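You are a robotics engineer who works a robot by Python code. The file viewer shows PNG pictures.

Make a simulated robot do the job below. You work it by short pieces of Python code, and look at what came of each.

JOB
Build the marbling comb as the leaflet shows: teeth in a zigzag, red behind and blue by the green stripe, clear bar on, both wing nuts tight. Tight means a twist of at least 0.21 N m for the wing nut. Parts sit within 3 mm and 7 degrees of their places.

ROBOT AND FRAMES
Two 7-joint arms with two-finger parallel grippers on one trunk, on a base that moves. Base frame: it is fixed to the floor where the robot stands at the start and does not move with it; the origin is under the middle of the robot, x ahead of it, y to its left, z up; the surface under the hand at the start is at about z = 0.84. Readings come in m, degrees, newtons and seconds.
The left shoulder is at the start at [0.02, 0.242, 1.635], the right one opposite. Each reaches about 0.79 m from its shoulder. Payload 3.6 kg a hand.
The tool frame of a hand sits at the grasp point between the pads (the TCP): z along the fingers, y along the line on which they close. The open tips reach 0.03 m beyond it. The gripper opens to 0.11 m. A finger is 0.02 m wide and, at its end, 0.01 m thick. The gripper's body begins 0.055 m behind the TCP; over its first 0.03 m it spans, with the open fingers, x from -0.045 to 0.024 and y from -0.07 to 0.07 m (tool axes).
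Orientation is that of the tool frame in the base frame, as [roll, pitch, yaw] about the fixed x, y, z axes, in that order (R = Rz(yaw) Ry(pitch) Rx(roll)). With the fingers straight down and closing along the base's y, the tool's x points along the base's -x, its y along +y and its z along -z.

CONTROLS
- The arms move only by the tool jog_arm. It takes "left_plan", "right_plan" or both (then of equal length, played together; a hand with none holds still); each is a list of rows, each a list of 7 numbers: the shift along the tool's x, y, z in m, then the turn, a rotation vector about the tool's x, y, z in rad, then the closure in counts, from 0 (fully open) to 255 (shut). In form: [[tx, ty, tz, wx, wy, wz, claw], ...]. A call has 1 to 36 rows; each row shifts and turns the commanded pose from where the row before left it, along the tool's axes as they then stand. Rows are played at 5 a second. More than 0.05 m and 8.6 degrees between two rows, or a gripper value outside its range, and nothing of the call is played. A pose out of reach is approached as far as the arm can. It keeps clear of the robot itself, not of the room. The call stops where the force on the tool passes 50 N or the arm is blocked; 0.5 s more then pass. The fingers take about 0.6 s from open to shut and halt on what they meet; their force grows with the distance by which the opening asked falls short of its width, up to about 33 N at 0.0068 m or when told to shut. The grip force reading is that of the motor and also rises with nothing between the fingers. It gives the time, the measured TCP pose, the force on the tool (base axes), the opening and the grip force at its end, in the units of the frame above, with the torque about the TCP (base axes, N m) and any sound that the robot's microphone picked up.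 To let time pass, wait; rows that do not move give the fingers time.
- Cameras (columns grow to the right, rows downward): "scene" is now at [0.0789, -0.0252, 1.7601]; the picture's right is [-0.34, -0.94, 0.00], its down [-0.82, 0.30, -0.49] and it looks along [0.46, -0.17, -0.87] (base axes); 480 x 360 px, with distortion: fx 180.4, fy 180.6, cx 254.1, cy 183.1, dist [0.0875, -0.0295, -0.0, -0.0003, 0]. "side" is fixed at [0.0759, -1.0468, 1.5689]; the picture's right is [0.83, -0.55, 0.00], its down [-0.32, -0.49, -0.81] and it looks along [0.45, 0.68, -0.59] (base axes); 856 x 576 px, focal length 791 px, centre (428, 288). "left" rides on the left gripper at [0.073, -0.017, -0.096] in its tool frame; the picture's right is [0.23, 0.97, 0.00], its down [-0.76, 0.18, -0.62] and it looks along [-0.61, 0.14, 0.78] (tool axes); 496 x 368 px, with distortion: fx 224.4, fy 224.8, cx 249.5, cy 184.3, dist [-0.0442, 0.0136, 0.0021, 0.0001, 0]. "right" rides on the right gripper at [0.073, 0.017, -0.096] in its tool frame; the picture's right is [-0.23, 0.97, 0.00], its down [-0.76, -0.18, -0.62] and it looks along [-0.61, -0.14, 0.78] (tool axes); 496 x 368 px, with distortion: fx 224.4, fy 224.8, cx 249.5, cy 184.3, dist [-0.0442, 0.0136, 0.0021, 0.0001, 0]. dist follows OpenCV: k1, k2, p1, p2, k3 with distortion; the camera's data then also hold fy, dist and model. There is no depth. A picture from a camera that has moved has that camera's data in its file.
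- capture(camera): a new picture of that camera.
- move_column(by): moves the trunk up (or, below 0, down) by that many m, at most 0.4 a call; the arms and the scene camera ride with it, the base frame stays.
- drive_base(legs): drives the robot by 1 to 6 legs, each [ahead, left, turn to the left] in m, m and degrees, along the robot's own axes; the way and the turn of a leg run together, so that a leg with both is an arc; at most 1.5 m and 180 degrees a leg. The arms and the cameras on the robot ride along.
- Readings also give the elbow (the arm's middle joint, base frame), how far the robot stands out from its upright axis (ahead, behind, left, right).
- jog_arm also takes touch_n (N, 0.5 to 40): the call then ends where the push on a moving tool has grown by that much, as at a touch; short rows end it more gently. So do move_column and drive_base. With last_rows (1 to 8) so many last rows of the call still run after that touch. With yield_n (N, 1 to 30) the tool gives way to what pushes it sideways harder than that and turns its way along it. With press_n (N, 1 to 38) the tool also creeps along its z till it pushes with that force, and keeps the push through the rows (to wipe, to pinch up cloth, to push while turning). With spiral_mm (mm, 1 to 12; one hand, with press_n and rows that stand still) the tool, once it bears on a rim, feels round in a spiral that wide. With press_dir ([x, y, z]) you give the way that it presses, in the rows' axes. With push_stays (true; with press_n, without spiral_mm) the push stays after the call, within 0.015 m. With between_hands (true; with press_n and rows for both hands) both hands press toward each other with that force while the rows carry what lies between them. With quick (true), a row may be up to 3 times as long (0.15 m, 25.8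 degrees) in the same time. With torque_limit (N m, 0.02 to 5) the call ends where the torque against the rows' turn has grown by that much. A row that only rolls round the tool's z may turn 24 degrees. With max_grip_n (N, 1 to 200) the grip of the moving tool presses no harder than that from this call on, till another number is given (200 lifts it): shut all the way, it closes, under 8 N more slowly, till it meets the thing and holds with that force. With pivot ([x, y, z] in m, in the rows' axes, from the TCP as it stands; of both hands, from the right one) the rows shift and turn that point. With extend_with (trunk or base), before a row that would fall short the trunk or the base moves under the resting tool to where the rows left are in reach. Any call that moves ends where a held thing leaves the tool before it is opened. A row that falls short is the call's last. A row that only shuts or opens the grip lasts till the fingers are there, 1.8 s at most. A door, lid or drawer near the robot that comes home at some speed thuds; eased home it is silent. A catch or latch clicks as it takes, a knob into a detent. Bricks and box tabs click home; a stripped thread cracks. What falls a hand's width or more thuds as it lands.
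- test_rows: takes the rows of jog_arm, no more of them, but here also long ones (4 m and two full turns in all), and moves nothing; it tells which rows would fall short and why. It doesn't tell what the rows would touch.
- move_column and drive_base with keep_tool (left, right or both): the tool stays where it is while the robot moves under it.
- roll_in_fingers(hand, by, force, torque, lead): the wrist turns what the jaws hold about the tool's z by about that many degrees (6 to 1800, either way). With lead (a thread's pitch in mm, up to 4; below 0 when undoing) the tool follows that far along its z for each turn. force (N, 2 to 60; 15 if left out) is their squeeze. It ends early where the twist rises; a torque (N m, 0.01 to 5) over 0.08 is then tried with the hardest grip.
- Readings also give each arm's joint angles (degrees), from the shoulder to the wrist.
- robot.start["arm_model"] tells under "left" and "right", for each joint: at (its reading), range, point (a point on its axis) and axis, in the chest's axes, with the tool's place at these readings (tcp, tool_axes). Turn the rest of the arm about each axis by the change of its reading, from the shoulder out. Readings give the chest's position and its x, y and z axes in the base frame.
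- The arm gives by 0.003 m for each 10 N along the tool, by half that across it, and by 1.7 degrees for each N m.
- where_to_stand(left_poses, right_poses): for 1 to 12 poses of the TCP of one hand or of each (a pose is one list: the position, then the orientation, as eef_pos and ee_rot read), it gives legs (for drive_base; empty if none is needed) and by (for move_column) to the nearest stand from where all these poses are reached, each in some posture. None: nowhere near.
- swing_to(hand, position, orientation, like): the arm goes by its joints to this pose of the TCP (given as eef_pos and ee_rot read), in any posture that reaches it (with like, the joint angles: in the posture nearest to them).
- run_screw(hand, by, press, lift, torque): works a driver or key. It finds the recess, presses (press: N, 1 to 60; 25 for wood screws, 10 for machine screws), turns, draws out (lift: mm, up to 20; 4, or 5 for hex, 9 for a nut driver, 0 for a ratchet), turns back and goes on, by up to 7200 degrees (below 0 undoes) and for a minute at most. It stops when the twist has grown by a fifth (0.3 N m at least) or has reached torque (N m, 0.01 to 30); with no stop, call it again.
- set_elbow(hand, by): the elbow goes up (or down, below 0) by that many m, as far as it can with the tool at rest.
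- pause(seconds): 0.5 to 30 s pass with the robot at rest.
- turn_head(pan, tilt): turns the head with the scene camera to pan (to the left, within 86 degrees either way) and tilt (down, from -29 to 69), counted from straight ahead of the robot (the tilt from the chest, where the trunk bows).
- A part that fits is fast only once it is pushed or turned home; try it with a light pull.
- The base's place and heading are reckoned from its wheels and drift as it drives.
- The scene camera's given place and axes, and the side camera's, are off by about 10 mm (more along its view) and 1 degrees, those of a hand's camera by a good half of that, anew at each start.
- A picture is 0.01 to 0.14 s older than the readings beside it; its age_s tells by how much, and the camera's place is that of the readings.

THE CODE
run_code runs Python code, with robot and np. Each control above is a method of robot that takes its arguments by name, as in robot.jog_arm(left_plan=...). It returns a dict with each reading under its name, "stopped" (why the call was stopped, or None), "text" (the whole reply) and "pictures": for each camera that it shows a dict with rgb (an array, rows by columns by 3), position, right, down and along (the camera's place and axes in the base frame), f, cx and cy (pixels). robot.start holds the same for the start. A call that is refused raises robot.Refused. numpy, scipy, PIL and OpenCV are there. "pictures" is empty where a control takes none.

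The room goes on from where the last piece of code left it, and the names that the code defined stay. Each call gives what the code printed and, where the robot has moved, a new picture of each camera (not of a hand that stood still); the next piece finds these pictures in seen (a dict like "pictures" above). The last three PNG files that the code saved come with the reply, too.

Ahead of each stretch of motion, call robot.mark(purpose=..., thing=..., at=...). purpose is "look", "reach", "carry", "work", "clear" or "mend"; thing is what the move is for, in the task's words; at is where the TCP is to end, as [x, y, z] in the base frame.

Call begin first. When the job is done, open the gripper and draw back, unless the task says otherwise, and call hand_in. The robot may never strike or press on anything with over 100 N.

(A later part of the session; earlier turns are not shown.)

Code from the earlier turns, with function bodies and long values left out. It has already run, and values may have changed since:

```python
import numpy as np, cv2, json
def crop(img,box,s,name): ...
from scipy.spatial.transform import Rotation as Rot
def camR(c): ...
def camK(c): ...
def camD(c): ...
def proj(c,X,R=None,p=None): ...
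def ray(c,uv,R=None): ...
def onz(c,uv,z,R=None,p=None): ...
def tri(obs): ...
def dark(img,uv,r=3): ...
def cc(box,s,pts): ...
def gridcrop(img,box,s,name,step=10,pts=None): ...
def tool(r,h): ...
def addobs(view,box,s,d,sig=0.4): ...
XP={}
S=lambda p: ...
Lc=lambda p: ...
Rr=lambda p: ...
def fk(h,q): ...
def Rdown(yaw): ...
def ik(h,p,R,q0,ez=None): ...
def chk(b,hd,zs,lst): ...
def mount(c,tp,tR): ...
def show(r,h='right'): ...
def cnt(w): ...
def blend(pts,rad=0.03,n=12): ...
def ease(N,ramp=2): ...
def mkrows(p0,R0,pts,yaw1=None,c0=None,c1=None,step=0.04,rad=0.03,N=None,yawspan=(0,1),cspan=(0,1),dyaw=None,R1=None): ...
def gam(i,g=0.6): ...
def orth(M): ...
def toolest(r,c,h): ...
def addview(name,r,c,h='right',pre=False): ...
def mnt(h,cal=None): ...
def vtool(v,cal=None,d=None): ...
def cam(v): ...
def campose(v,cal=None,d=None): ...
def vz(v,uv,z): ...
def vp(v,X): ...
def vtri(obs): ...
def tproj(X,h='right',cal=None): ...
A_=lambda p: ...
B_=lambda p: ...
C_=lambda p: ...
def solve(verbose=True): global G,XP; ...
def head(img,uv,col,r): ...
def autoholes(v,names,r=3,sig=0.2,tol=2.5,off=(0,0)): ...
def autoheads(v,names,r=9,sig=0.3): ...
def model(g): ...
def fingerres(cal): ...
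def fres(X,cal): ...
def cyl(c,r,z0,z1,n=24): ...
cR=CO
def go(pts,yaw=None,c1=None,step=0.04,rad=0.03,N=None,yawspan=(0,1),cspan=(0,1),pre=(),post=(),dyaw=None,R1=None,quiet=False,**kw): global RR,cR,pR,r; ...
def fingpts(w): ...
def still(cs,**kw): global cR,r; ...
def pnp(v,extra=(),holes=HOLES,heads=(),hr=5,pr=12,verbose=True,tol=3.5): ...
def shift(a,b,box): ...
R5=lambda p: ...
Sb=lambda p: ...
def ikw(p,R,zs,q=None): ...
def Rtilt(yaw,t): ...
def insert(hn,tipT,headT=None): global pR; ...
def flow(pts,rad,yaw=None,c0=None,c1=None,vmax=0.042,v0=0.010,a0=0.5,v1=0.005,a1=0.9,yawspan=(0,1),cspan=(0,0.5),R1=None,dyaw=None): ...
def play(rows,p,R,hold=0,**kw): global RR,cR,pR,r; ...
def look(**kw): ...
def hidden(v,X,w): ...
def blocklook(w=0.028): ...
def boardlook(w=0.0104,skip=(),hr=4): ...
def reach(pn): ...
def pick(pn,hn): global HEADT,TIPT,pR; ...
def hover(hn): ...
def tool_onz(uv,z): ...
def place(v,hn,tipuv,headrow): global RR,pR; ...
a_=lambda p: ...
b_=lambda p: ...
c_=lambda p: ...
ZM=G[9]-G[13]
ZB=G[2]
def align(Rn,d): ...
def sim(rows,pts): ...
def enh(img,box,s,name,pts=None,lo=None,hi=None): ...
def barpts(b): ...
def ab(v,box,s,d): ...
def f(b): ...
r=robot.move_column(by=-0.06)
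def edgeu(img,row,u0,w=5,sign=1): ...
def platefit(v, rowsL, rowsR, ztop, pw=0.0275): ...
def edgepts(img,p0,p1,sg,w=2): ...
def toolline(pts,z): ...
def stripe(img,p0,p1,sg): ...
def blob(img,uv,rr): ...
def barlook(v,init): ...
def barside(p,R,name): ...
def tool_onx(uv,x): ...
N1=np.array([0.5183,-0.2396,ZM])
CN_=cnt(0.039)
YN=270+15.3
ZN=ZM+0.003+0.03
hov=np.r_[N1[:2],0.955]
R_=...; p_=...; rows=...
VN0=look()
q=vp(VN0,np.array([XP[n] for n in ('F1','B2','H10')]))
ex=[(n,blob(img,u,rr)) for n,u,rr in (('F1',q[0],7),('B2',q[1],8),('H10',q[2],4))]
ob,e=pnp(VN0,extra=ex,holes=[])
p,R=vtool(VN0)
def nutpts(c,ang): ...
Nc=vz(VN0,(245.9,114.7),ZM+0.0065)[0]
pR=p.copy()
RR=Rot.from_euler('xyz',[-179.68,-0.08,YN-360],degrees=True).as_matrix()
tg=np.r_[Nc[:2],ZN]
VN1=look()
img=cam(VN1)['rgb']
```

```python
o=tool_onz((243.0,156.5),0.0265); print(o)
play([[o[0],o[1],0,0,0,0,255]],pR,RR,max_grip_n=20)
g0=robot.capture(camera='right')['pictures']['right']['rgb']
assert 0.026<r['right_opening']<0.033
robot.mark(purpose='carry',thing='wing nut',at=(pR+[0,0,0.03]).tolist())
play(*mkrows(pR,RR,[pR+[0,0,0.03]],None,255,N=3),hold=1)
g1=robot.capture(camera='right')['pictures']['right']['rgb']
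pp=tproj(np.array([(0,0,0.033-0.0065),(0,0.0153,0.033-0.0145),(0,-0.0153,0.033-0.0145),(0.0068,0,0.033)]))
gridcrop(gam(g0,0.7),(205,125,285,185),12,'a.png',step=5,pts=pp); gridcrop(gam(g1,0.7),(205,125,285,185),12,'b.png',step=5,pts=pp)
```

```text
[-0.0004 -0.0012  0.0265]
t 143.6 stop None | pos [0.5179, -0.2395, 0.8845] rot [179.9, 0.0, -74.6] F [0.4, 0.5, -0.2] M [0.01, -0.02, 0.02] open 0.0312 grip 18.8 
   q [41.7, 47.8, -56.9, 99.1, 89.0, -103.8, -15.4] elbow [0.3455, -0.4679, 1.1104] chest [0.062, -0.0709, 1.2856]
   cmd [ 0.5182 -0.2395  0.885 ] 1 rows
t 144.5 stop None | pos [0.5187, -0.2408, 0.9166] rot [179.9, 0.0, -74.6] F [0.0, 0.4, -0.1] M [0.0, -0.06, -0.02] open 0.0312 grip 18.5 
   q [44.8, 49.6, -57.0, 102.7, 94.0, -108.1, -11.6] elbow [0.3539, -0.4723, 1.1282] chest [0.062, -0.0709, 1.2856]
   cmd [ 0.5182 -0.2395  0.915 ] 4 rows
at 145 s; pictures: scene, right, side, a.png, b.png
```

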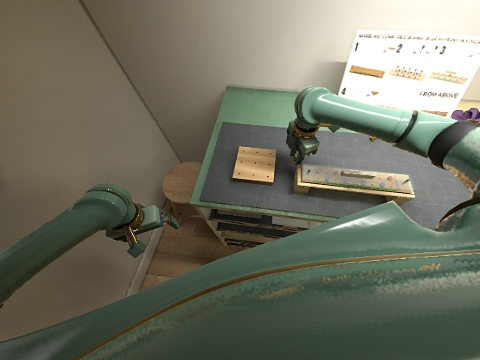

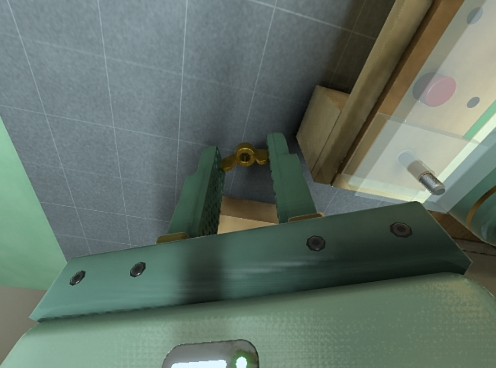

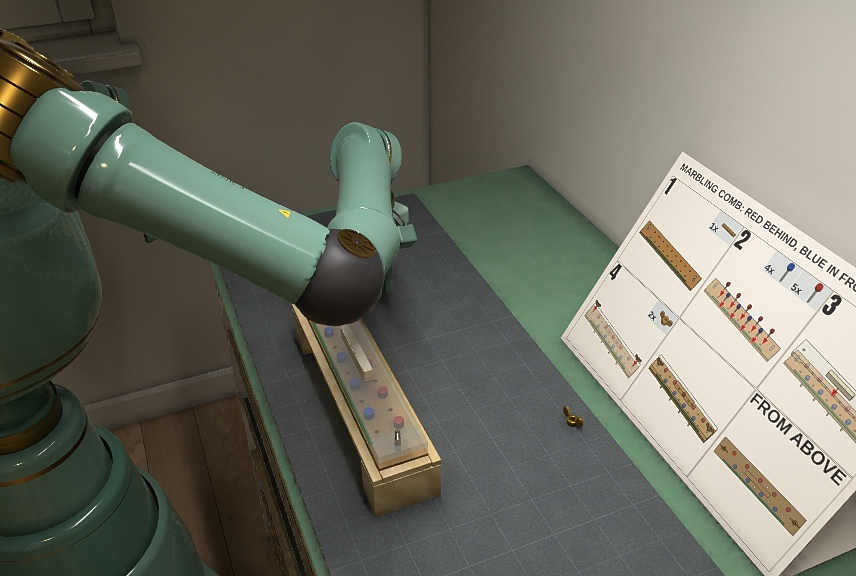

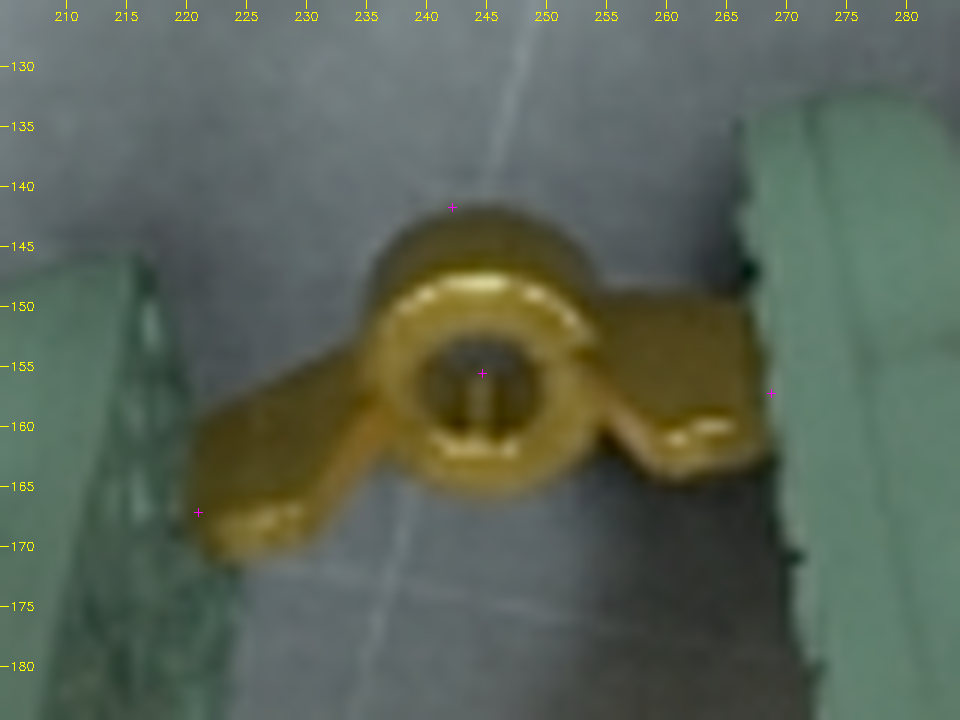

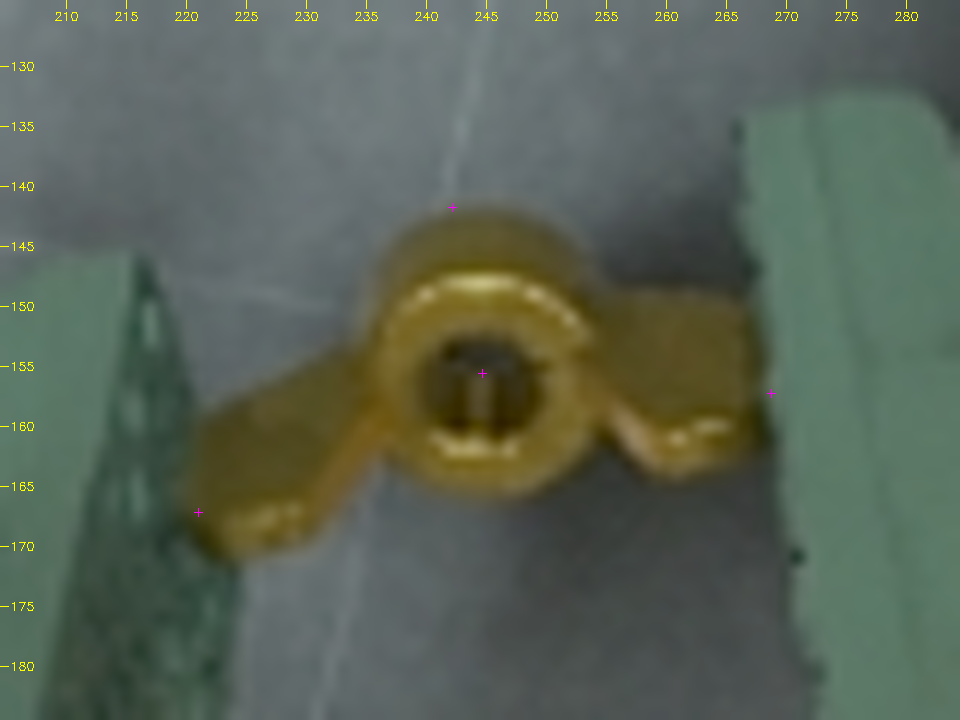

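```python
NB=0.033; ZS=ZB+0.028
hov=np.r_[XP['S1b'][:2],ZS+NB+0.018]
rows,p_,R_=flow([np.r_[pR[:2],1.003],np.r_[hov[:2],1.003],hov],[0.04,0.008],dyaw=150,vmax=0.03,v0=0.010,a0=0.8,yawspan=(0.03,0.97))
print(len(rows)); print(sim(rows,[np.array([0,0,0.033])])[:,0].round(3).T)
t=robot.test_rows(right_plan=rows); print(t['text'])
assert 'every row' in t['text']
robot.mark(purpose='carry',thing='wing nut',at=hov.tolist())
play(rows,p_,R_,hold=1); print([l for l in r['text'].split('\n') if 'allow' in l])
```

```text
20
[[ 0.518  0.518  0.518  0.518  0.518  0.518  0.516  0.514  0.511  0.506  0.501  0.495  0.488  0.481  0.474  0.466  0.458  0.448  0.437  0.435]
 [-0.24  -0.24  -0.24  -0.24  -0.24  -0.24  -0.24  -0.24  -0.241 -0.242 -0.243 -0.244 -0.246 -0.247 -0.249 -0.25  -0.252 -0.254 -0.256 -0.257]
 [ 0.895  0.906  0.915  0.924  0.931  0.938  0.945  0.952  0.957  0.962  0.965  0.968  0.969  0.97   0.97   0.97   0.97   0.97   0.968  0.96 ]]
every row is in reach
t 149.1 stop None | pos [0.4357, -0.2565, 0.9941] rot [-180.0, 0.1, 75.4] F [-0.4, -0.1, -0.1] M [0.02, -0.02, 0.04] open 0.0312 grip 18.9 
   q [36.3, 58.8, -44.0, 128.9, 108.7, -125.0, -140.3] elbow [0.3198, -0.5181, 1.1425] chest [0.0617, -0.071, 1.286]
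   cmd [ 0.4351 -0.2568  0.9933] 21 rows
["right joints allow a turn about the tool's z of: [310.0, -50.0]"]
at 149 s; pictures: scene, right, side
```

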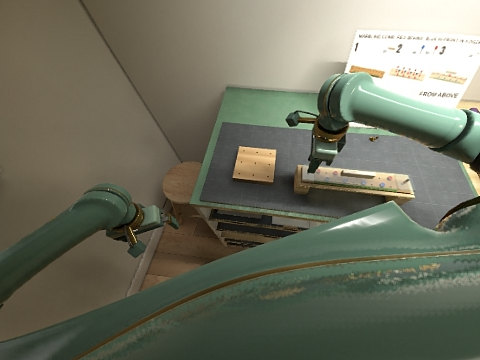

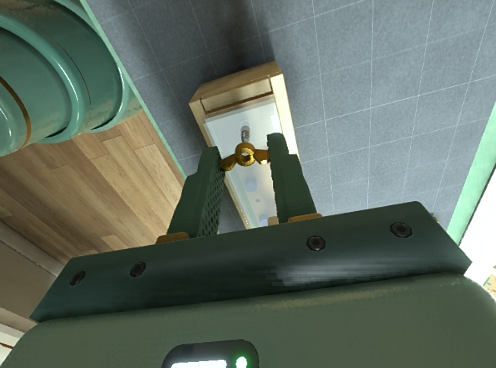

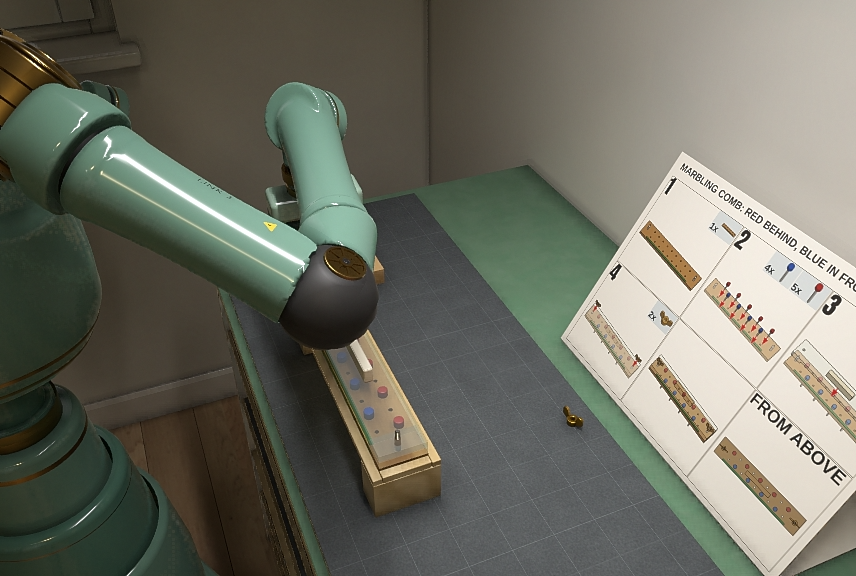

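```python
VN2=look(); img=cam(VN2)['rgb']; p,R=vtool(VN2); print(p)
gridcrop(gam(img,1.2),(222,112,272,172),18,'a.png',step=5,pts=vp(VN2,cyl(XP['S1b'],0.003,0.017,0.028,8)))
gridcrop(gam(img,1.3),(180,55,310,235),6,'b.png',pts=vp(VN2,np.array([XP[n] for n in ('J0','J1','F1','B2','F3','B4','F5')])))
```

```text
[ 0.4351 -0.2567  0.9932]
at 149 s; pictures: a.png, b.png
```

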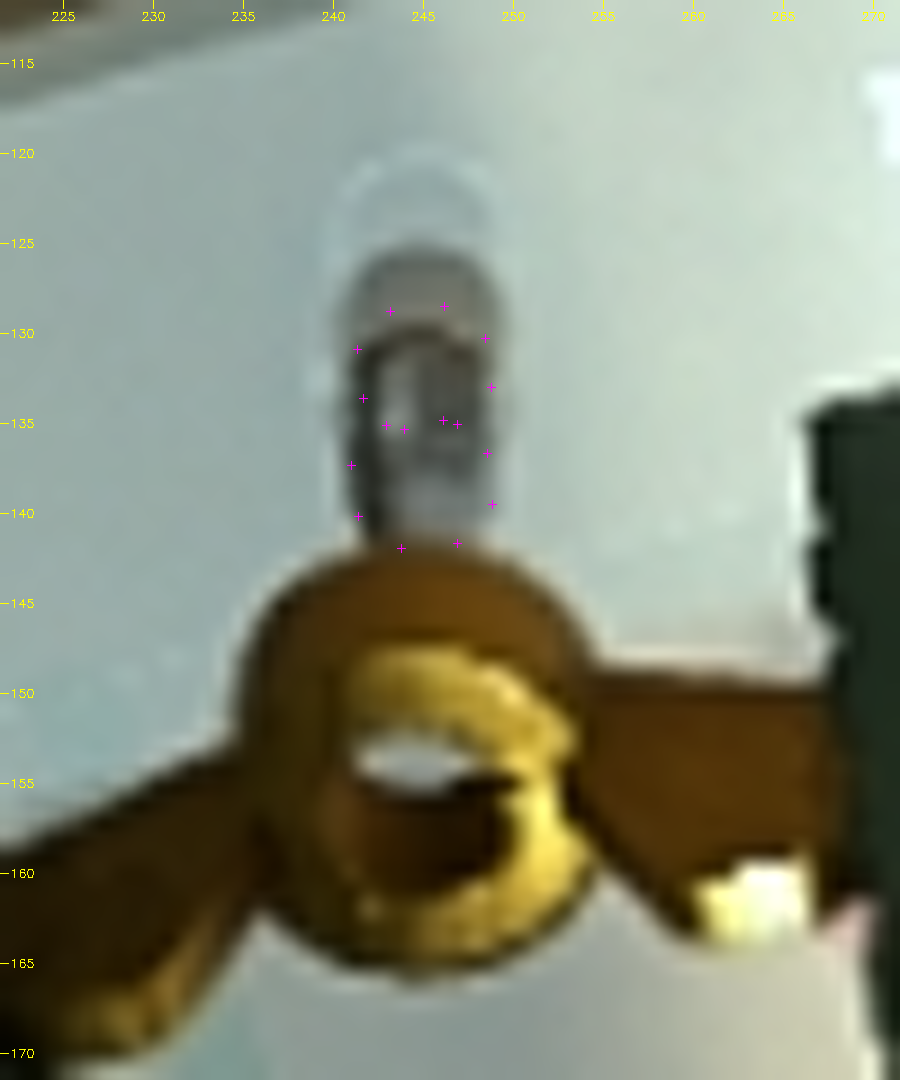

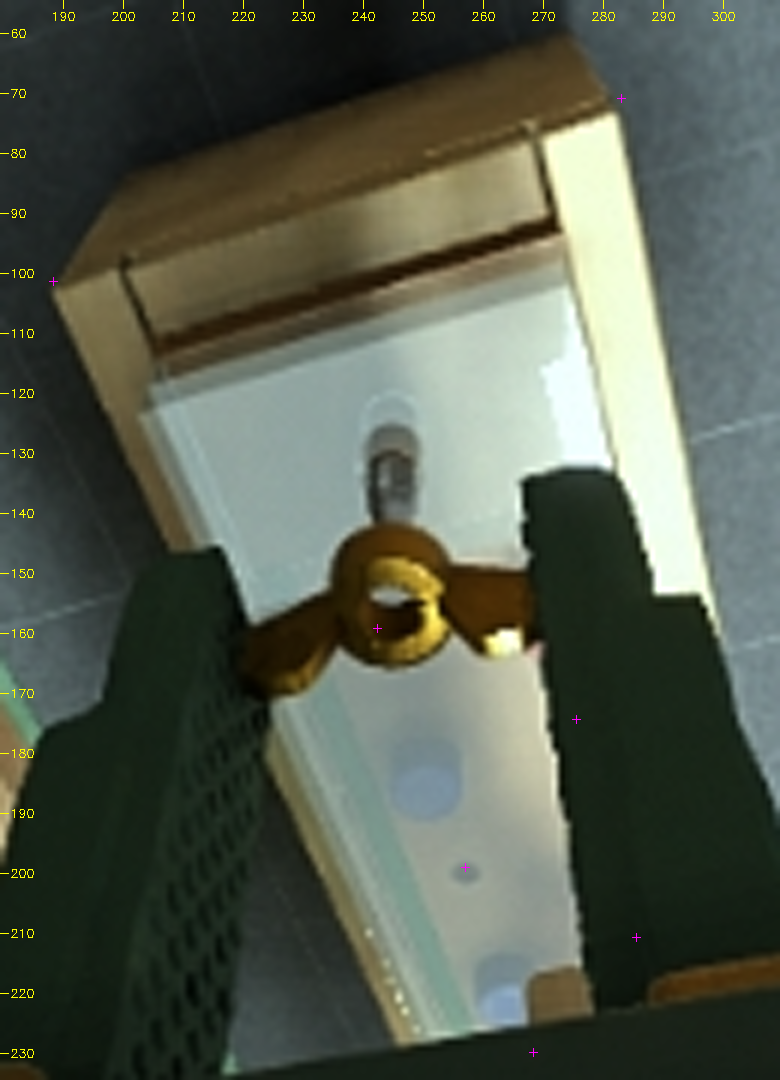

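```python
robot.mark(purpose='carry',thing='wing nut',at=[float(pR[0]),float(pR[1]),ZS+NB])
d=RR@[-0.0005,-0.0003,0]
play(*mkrows(pR,RR,[pR+d+[0,0,-0.015]],None,255,N=3),hold=1)
VN3=look(); img=cam(VN3)['rgb']
def studpts(zs,x=0,y=0):  # stud silhouette in tool frame, tip at tool z=zs
    a=np.linspace(-np.pi/2,np.pi/2,5); return tproj(np.array([[x+r_*np.cos(t),y+r_*np.sin(t),zs+dz] for dz,r_ in((0.0112,0.003),(0.0195,0.0036)) for t in a]))
gridcrop(gam(img,1.2),(222,117,272,172),18,'a.png',step=5,pts=studpts(pR[2]-ZS))
```

```text
t 150.2 stop None | pos [0.436, -0.2569, 0.9786] rot [-180.0, 0.0, 75.3] F [-0.7, -0.4, -0.9] M [0.03, -0.01, -0.02] open 0.0312 grip 18.4 
   q [33.1, 57.6, -42.6, 127.9, 105.6, -124.4, -142.0] elbow [0.3111, -0.5139, 1.1316] chest [0.0609, -0.0717, 1.2851]
   cmd [ 0.4346 -0.2572  0.9783] 4 rows
at 150 s; pictures: scene, right, side, a.png
```

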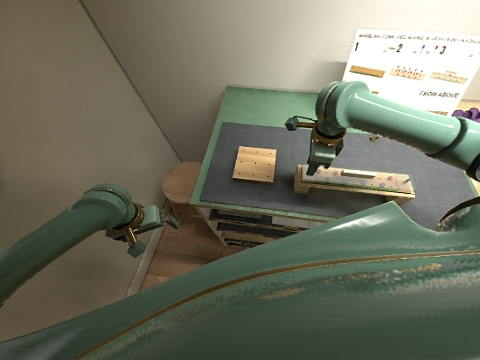

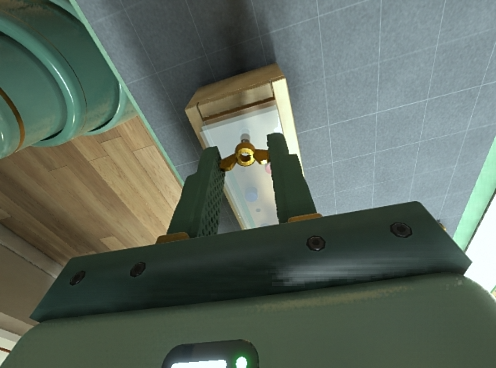

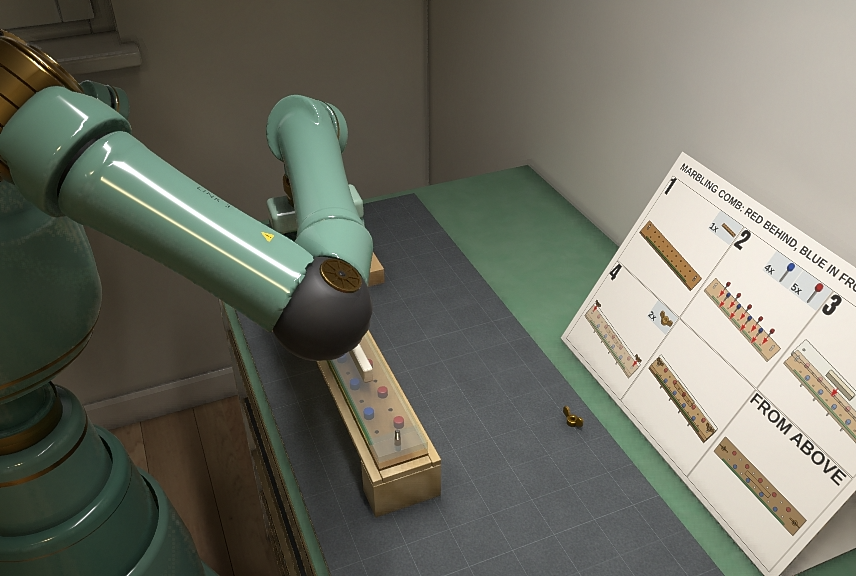

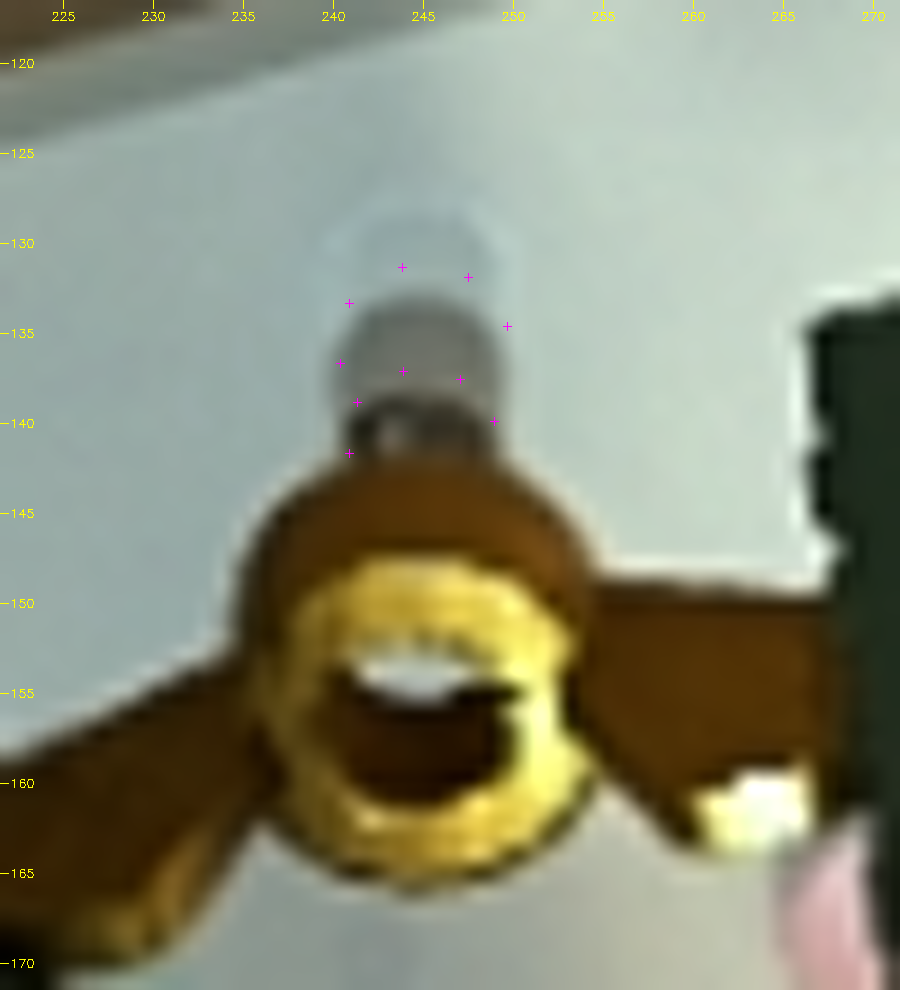

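```python
robot.mark(purpose='carry',thing='wing nut',at=[float(pR[0]),float(pR[1]),ZS+NB-0.001])
rows=[[-0.0006,-0.0002,0.001,0,0,0,255]]+[[0,0,0.001,0,0,0,255]]*8
play(rows,pR+RR@[-0.0006,-0.0002,0.009],RR,touch_n=3); print(r['text'].split('\n')[-1])
VN4=look(); img=cam(VN4)['rgb']; print(vtool(VN4)[0])
gridcrop(gam(img,1.0),(222,117,272,172),18,'a.png',step=5,pts=studpts(NB))
```

```text
t 151.8 stop stopped in row 6 (right hand): the force on the tool changed by as much as was asked; the commanded pose now lies on the row's line, as far along as the tool got | pos [0.4349, -0.2565, 0.9755] rot [-180.0, 0.0, 75.3] F [0.3, 0.5, -0.4] M [-0.03, 0.0, -0.03] open 0.0312 grip 18.6 
   q [32.4, 57.6, -42.4, 127.7, 104.7, -123.7, -142.8] elbow [0.3116, -0.5177, 1.1337] chest [0.0609, -0.0716, 1.285]
   cmd [ 0.4343 -0.2577  0.9693] 9 rows
stopped in row 6 (right hand): the force on the tool changed by as much as was asked; the commanded pose now lies on the row's line, as far along as the tool got
[ 0.4346 -0.2572  0.975 ]
at 152 s; pictures: scene, right, side, a.png
```

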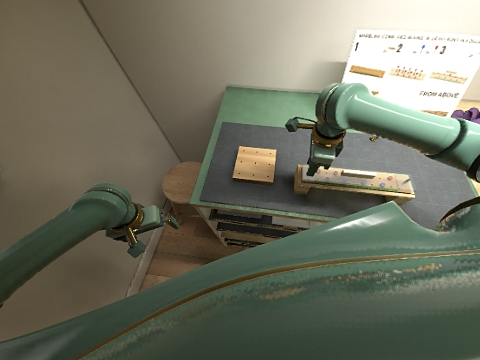

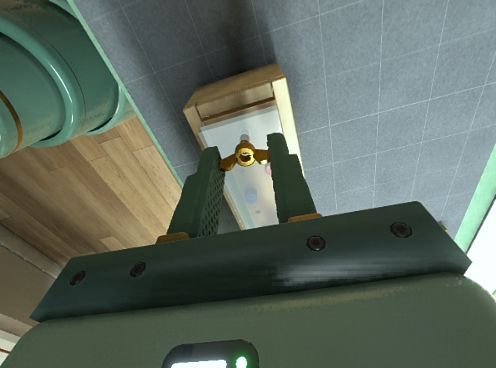

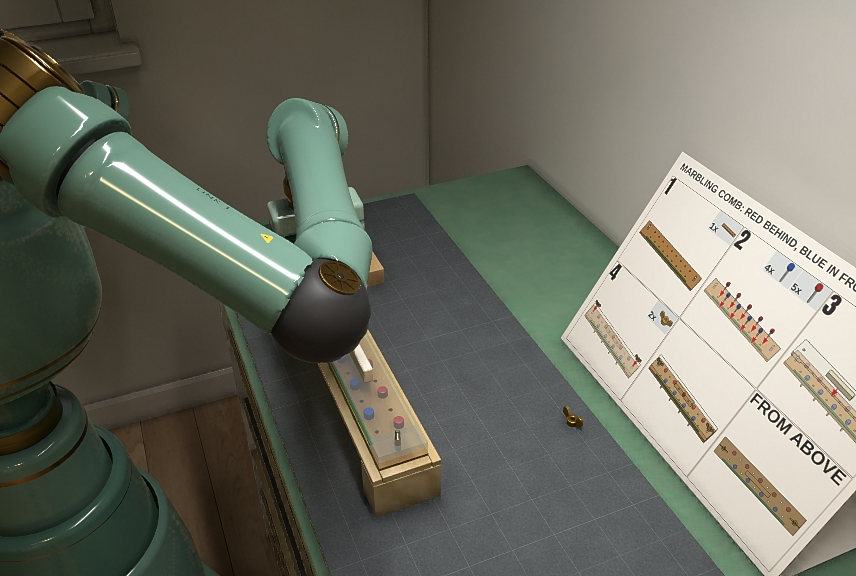

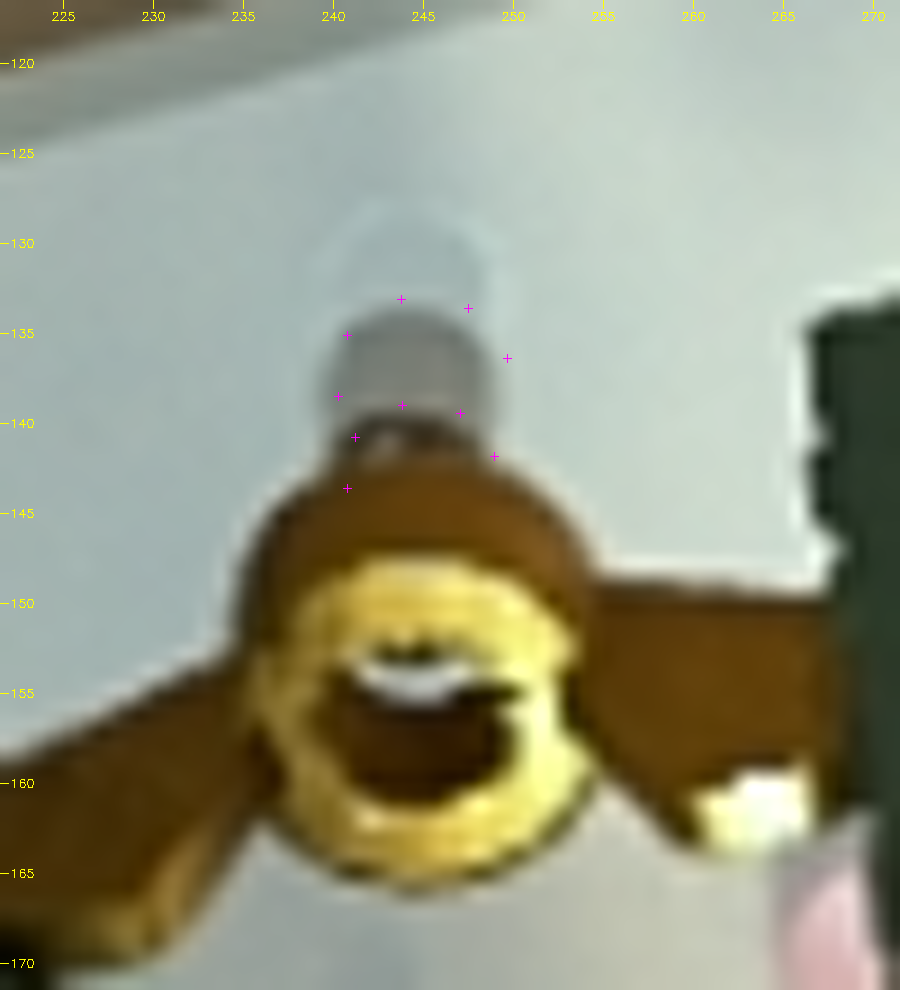

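```python
pR=np.array([0.4343,-0.2577,0.975])
robot.mark(purpose='work',thing='wing nut',at=[0.435,-0.2575,0.974])
rows=[[0,-0.0007,0,0,0,0,255]]+[[0,0,0,0,0,0,255]]*4
play(rows,pR+RR@[0,-0.0007,0],RR,press_n=3); print(r['text'].split('\n')[-2:],r.get('right_mean force'))
VN5=look(); img=cam(VN5)['rgb']; print(vtool(VN5)[0])
gridcrop(gam(img,1.0),(222,117,272,172),18,'a.png',step=5,pts=studpts(NB))
```

```text
t 153.0 stop None | pos [0.434, -0.258, 0.9714] rot [-180.0, -0.1, 75.3] F [1.1, 2.4, 0.2] M [0.08, -0.05, 0.0] open 0.0312 grip 18.9 
   q [31.6, 57.6, -42.2, 127.7, 103.8, -123.1, -143.3] elbow [0.3086, -0.5151, 1.1307] chest [0.0611, -0.0713, 1.285]
   cmd [ 0.4336 -0.2575  0.975 ] 5 rows
['chest axes: [[0.9631, 0.2585, -0.0745], [-0.2593, 0.9658, -0.0002], [0.0718, 0.0195, 0.9972]]', 'head pan, tilt: [-20.0, 60.9]'] [1.44, 2.01, 0.57]
[ 0.4337 -0.2574  0.9738]
at 153 s; pictures: scene, right, side, a.png
```

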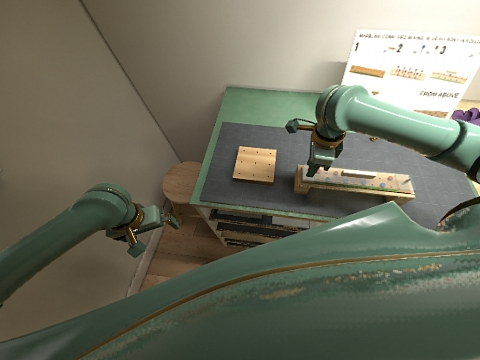

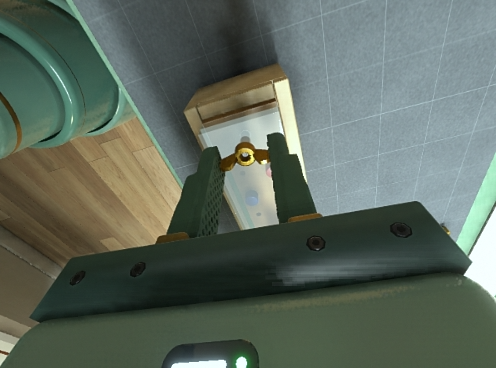

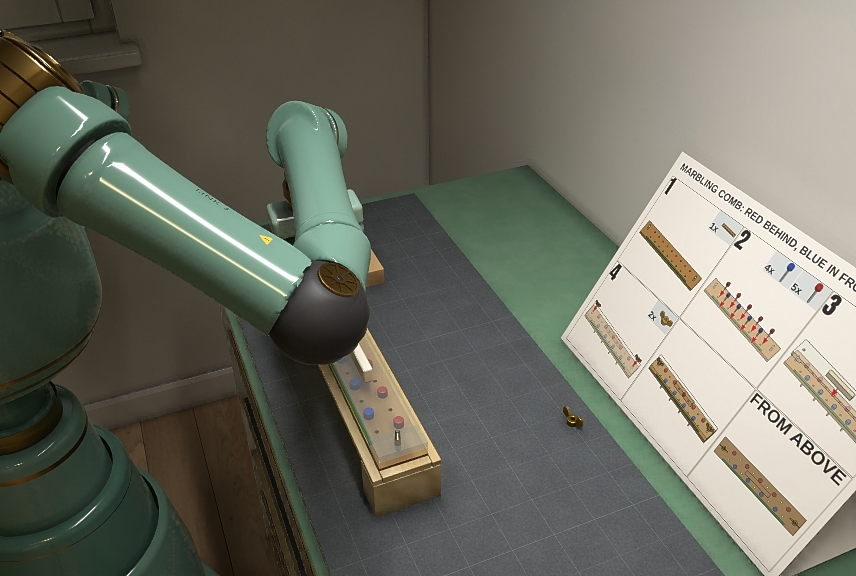

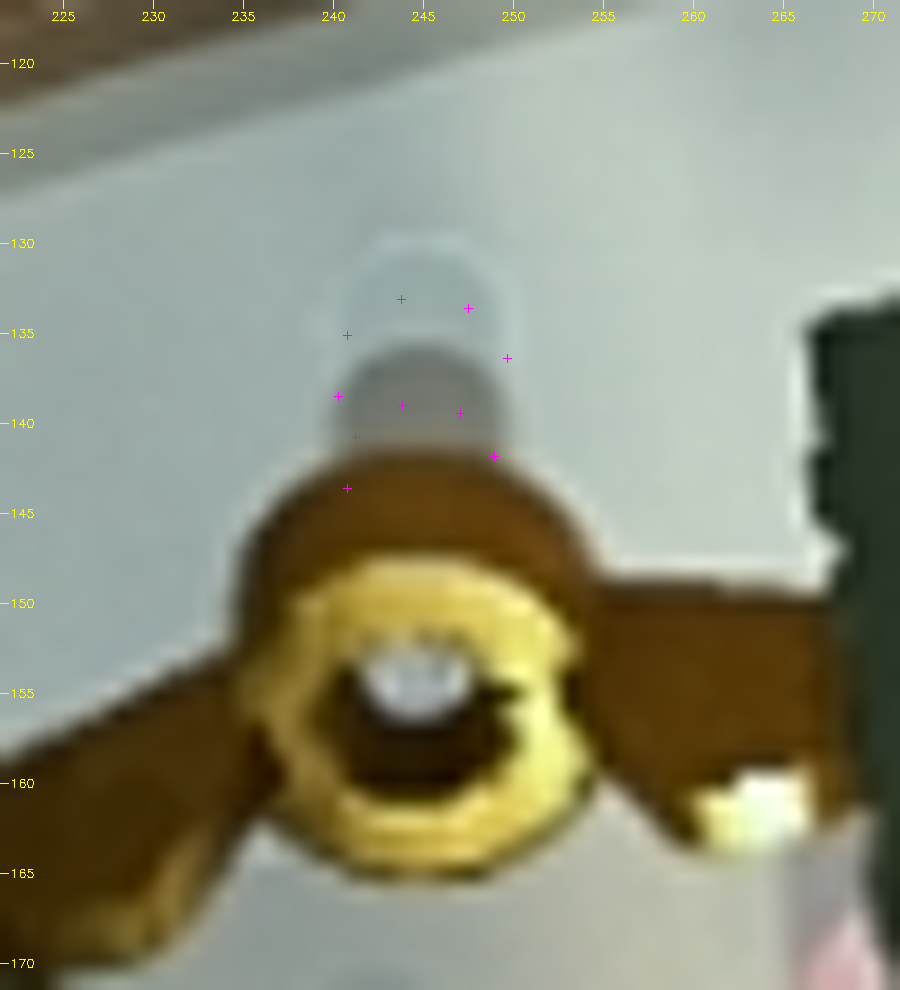

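```python
pR=np.array([0.4337,-0.2574,0.9716])
def roll(deg,c,maxd=23.5):
    n=int(np.ceil(abs(deg)/maxd)); return [[0,0,0,0,0,float(np.radians(deg/n)),c] for _ in range(n)]
def Rz_(deg): return Rot.from_euler('z',deg,degrees=True).as_matrix()
d=np.array([0.0002,0.0003,0])
rows=[[*(RR.T@d),0,0,0,255],[0]*6+[255]]+roll(295,255,20)+[[0]*6+[255]]*2
print(robot.test_rows(right_plan=rows)['text'])
play(rows,pR+d,RR@Rz_(295),press_n=3,torque_limit=0.15); print(r['text'].split('\n')[-2:],r.get('right_mean force'))
VN6=look(); img=cam(VN6)['rgb']; print(vtool(VN6)[0])
gridcrop(gam(img,1.0),(222,117,272,172),18,'a.png',step=5,pts=studpts(NB))
```

```text
every row is in reach
t 157.2 stop None | pos [0.435, -0.2564, 0.9701] rot [179.8, 0.0, 140.2] F [0.0, 2.1, 4.2] M [0.06, -0.01, 0.02] open 0.0312 grip 18.8 
   q [50.3, 64.1, -65.6, 127.3, 100.0, -106.8, 148.3] elbow [0.3316, -0.5286, 1.1799] chest [0.0604, -0.0712, 1.2851]
   cmd [ 0.4339 -0.2571  0.9716] 19 rows
['chest axes: [[0.9632, 0.2584, -0.0739], [-0.2591, 0.9658, -0.0005], [0.0713, 0.0196, 0.9973]]', 'head pan, tilt: [-20.0, 60.9]'] [1.27, 2.37, 2.3]
[ 0.4343 -0.257   0.9708]
at 157 s; pictures: scene, right, side, a.png
```

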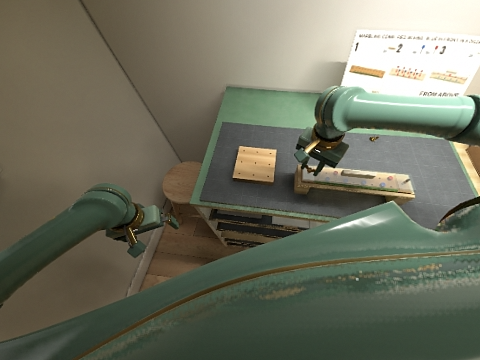

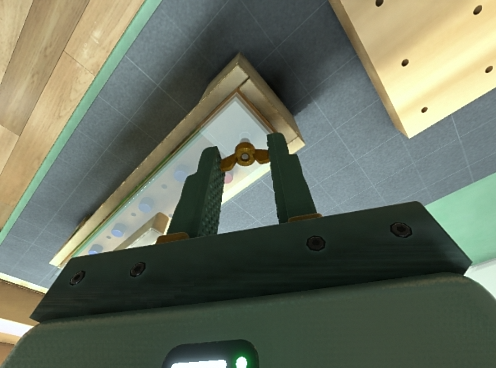

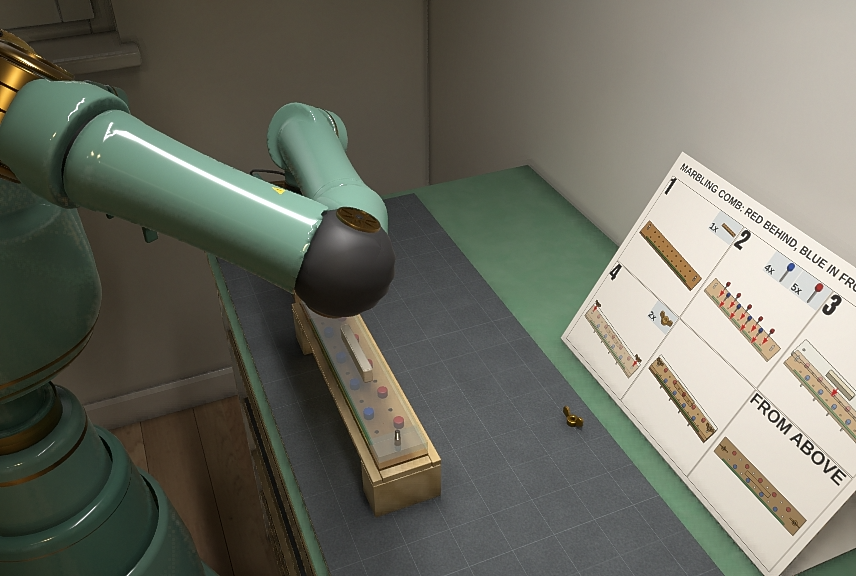

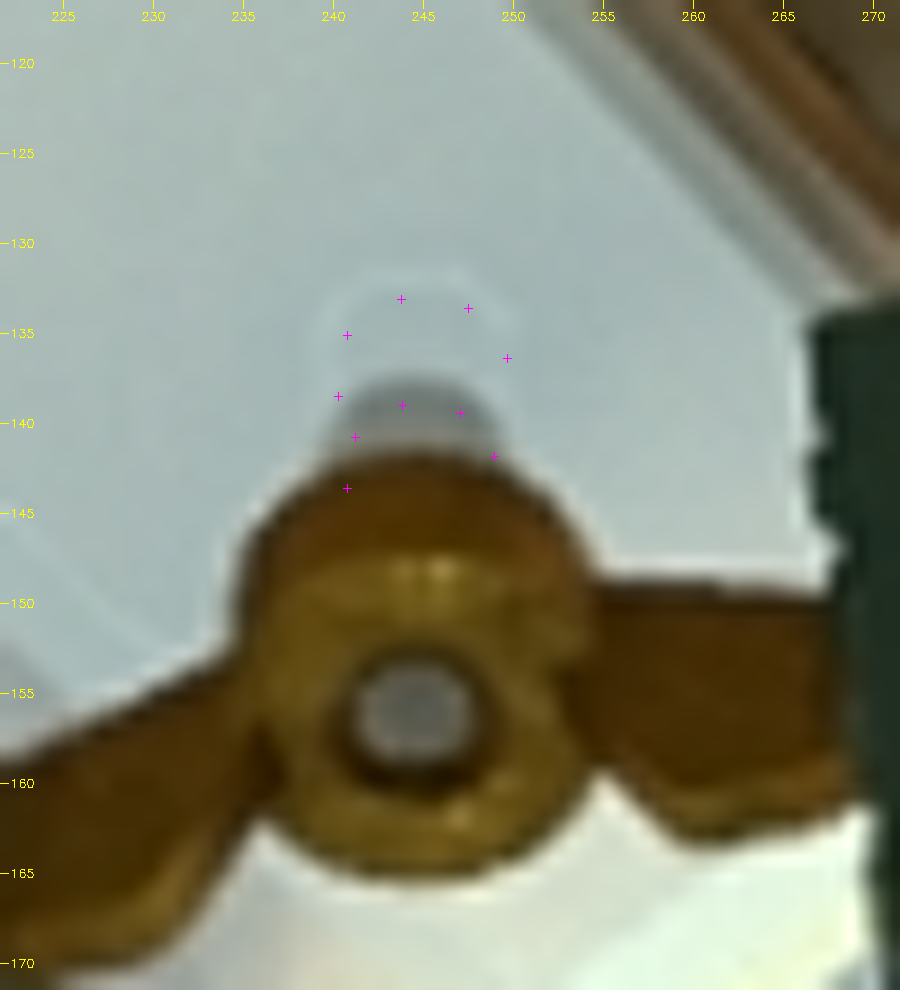

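```python
pR=np.array([0.4345,-0.2568,0.9695]); CW=cnt(0.041)
d=np.array([0.0003,0.0005,0])
rows=[[0]*6+[CW],[*(RR.T@d),0,0,0,CW]]+roll(-180,CW)
play(rows,pR+d,RR@Rz_(-180))
VN7=look(); img=cam(VN7)['rgb']; print(vtool(VN7)[0])
gridcrop(gam(img,1.0),(205,117,285,182),12,'a.png',step=5,pts=np.vstack([studpts(NB),tproj(np.array([(0,0,0.0265),(0,0.016,0.0185),(0,-0.016,0.0185)]))]))
```

```text
t 160.3 stop None | pos [0.4358, -0.2564, 0.9692] rot [179.9, -0.2, -39.6] F [0.1, -0.3, -0.1] M [-0.01, 0.02, 0.04] open 0.041 grip 0.0 
   q [43.8, 62.2, -57.8, 127.2, 100.9, -112.1, -30.7] elbow [0.3264, -0.5242, 1.1648] chest [0.0619, -0.0711, 1.2853]
   cmd [ 0.4348 -0.2563  0.9695] 10 rows
[ 0.4351 -0.2564  0.9689]
at 160 s; pictures: scene, right, side, a.png
```

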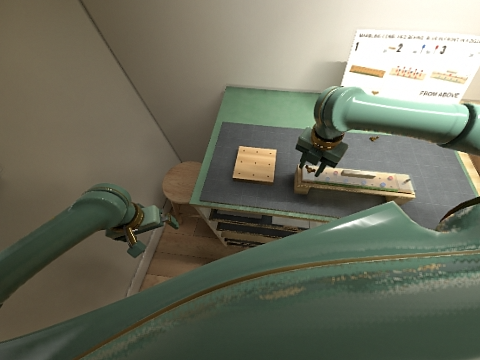

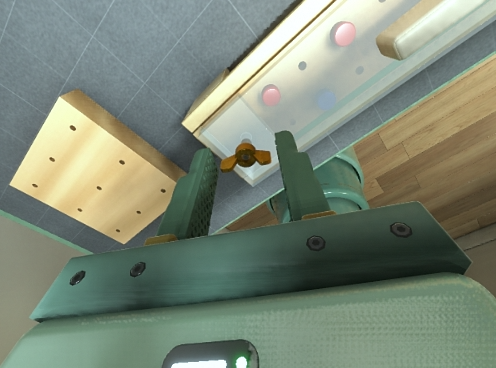

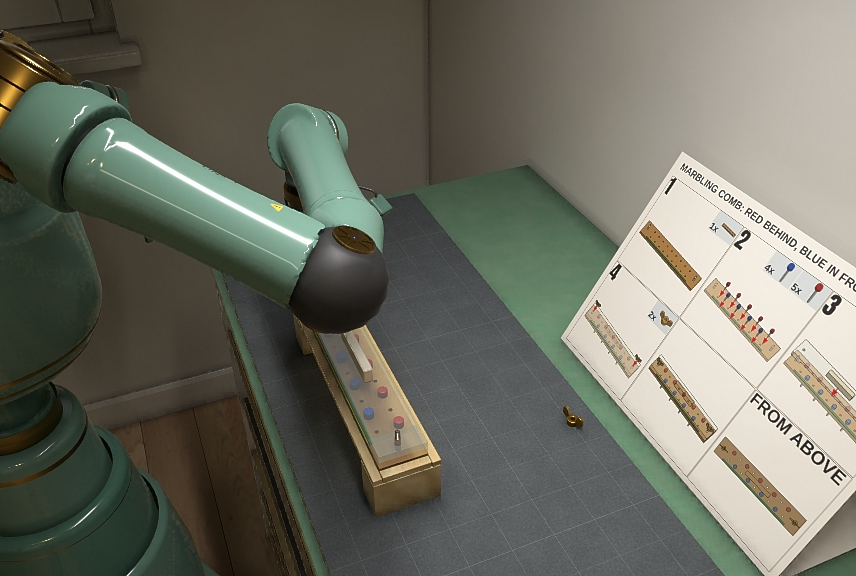

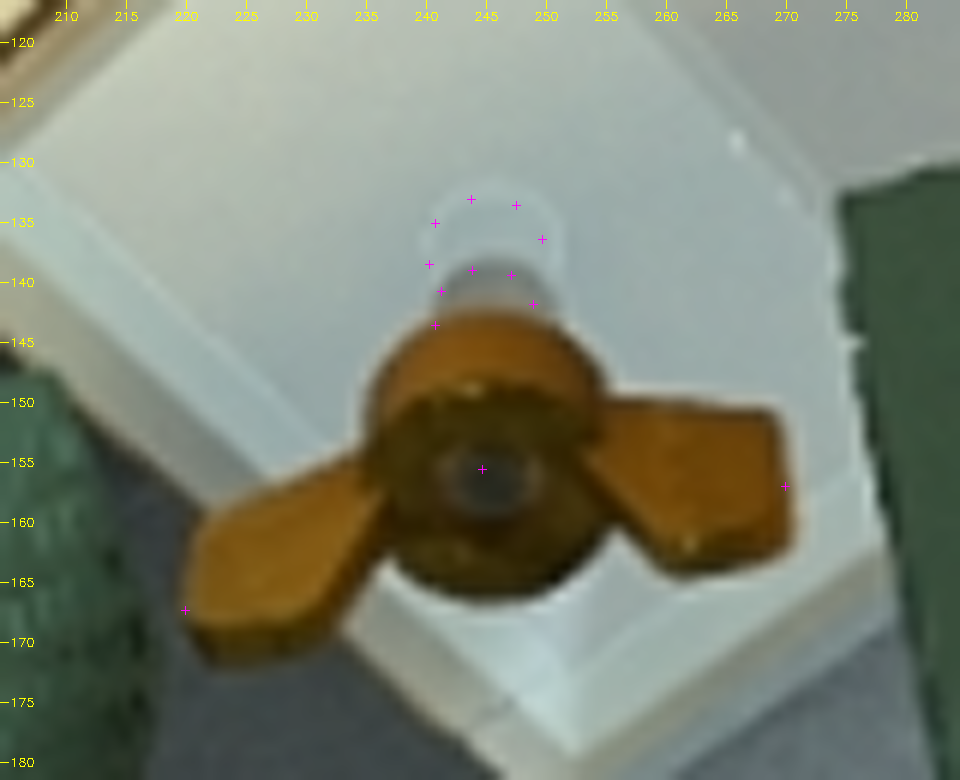

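```python
def stroke(maxd=22.5,tl=0.13,grip=14,sh=(0,0,0)):
    rows=[[*sh,0,0,0,255]]+roll(180,255,maxd)
    play(rows,pR+RR@np.array(sh),RR@Rz_(180),press_n=2,torque_limit=tl,max_grip_n=grip)
    return r['stopped']
def back():
    play([[0]*6+[CW]]+roll(-180,CW,22.5),pR,RR@Rz_(-180))
def nutpic(name):
    v=look(); gridcrop(gam(cam(v)['rgb'],0.8),(215,122,275,177),14,name,step=5,pts=np.vstack([studpts(NB),tproj(np.array([(0,0,0.0265)]))])); return v
s=stroke(sh=(-0.0003,0.0001,0)); nutpic('a.png')
if s is None:
    back(); s=stroke(); nutpic('b.png')
```

```text
t 163.5 stop None | pos [0.4354, -0.2565, 0.9691] rot [-179.8, -0.1, 140.1] F [-0.9, 0.0, 2.5] M [-0.02, -0.02, 0.02] open 0.031 grip 12.5 
   q [53.0, 64.4, -68.7, 127.1, 100.0, -105.3, 148.1] elbow [0.3354, -0.529, 1.184] chest [0.0617, -0.0711, 1.2853]
   cmd [ 0.4345 -0.2562  0.9695] 9 rows
t 166.2 stop None | pos [0.4346, -0.2576, 0.9675] rot [179.7, -0.1, -39.4] F [0.0, 0.0, -0.8] M [-0.01, 0.0, -0.04] open 0.0415 grip 0.1 
   q [45.8, 62.7, -60.4, 126.9, 100.7, -110.3, -31.4] elbow [0.3258, -0.5238, 1.171] chest [0.0618, -0.0711, 1.2854]
   cmd [ 0.4345 -0.2562  0.9695] 9 rows
t 170.0 stop None | pos [0.4364, -0.2574, 0.9671] rot [-179.8, 0.2, 140.3] F [-0.6, -0.5, 0.6] M [0.01, -0.01, 0.04] open 0.0312 grip 12.9 
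   q [54.0, 64.4, -70.3, 126.9, 99.3, -104.6, 148.0] elbow [0.3382, -0.5255, 1.192] chest [0.0616, -0.0709, 1.2854]
   cmd [ 0.4345 -0.2562  0.9695] 9 rows
at 170 s; pictures: scene, right, side, a.png, b.png
```

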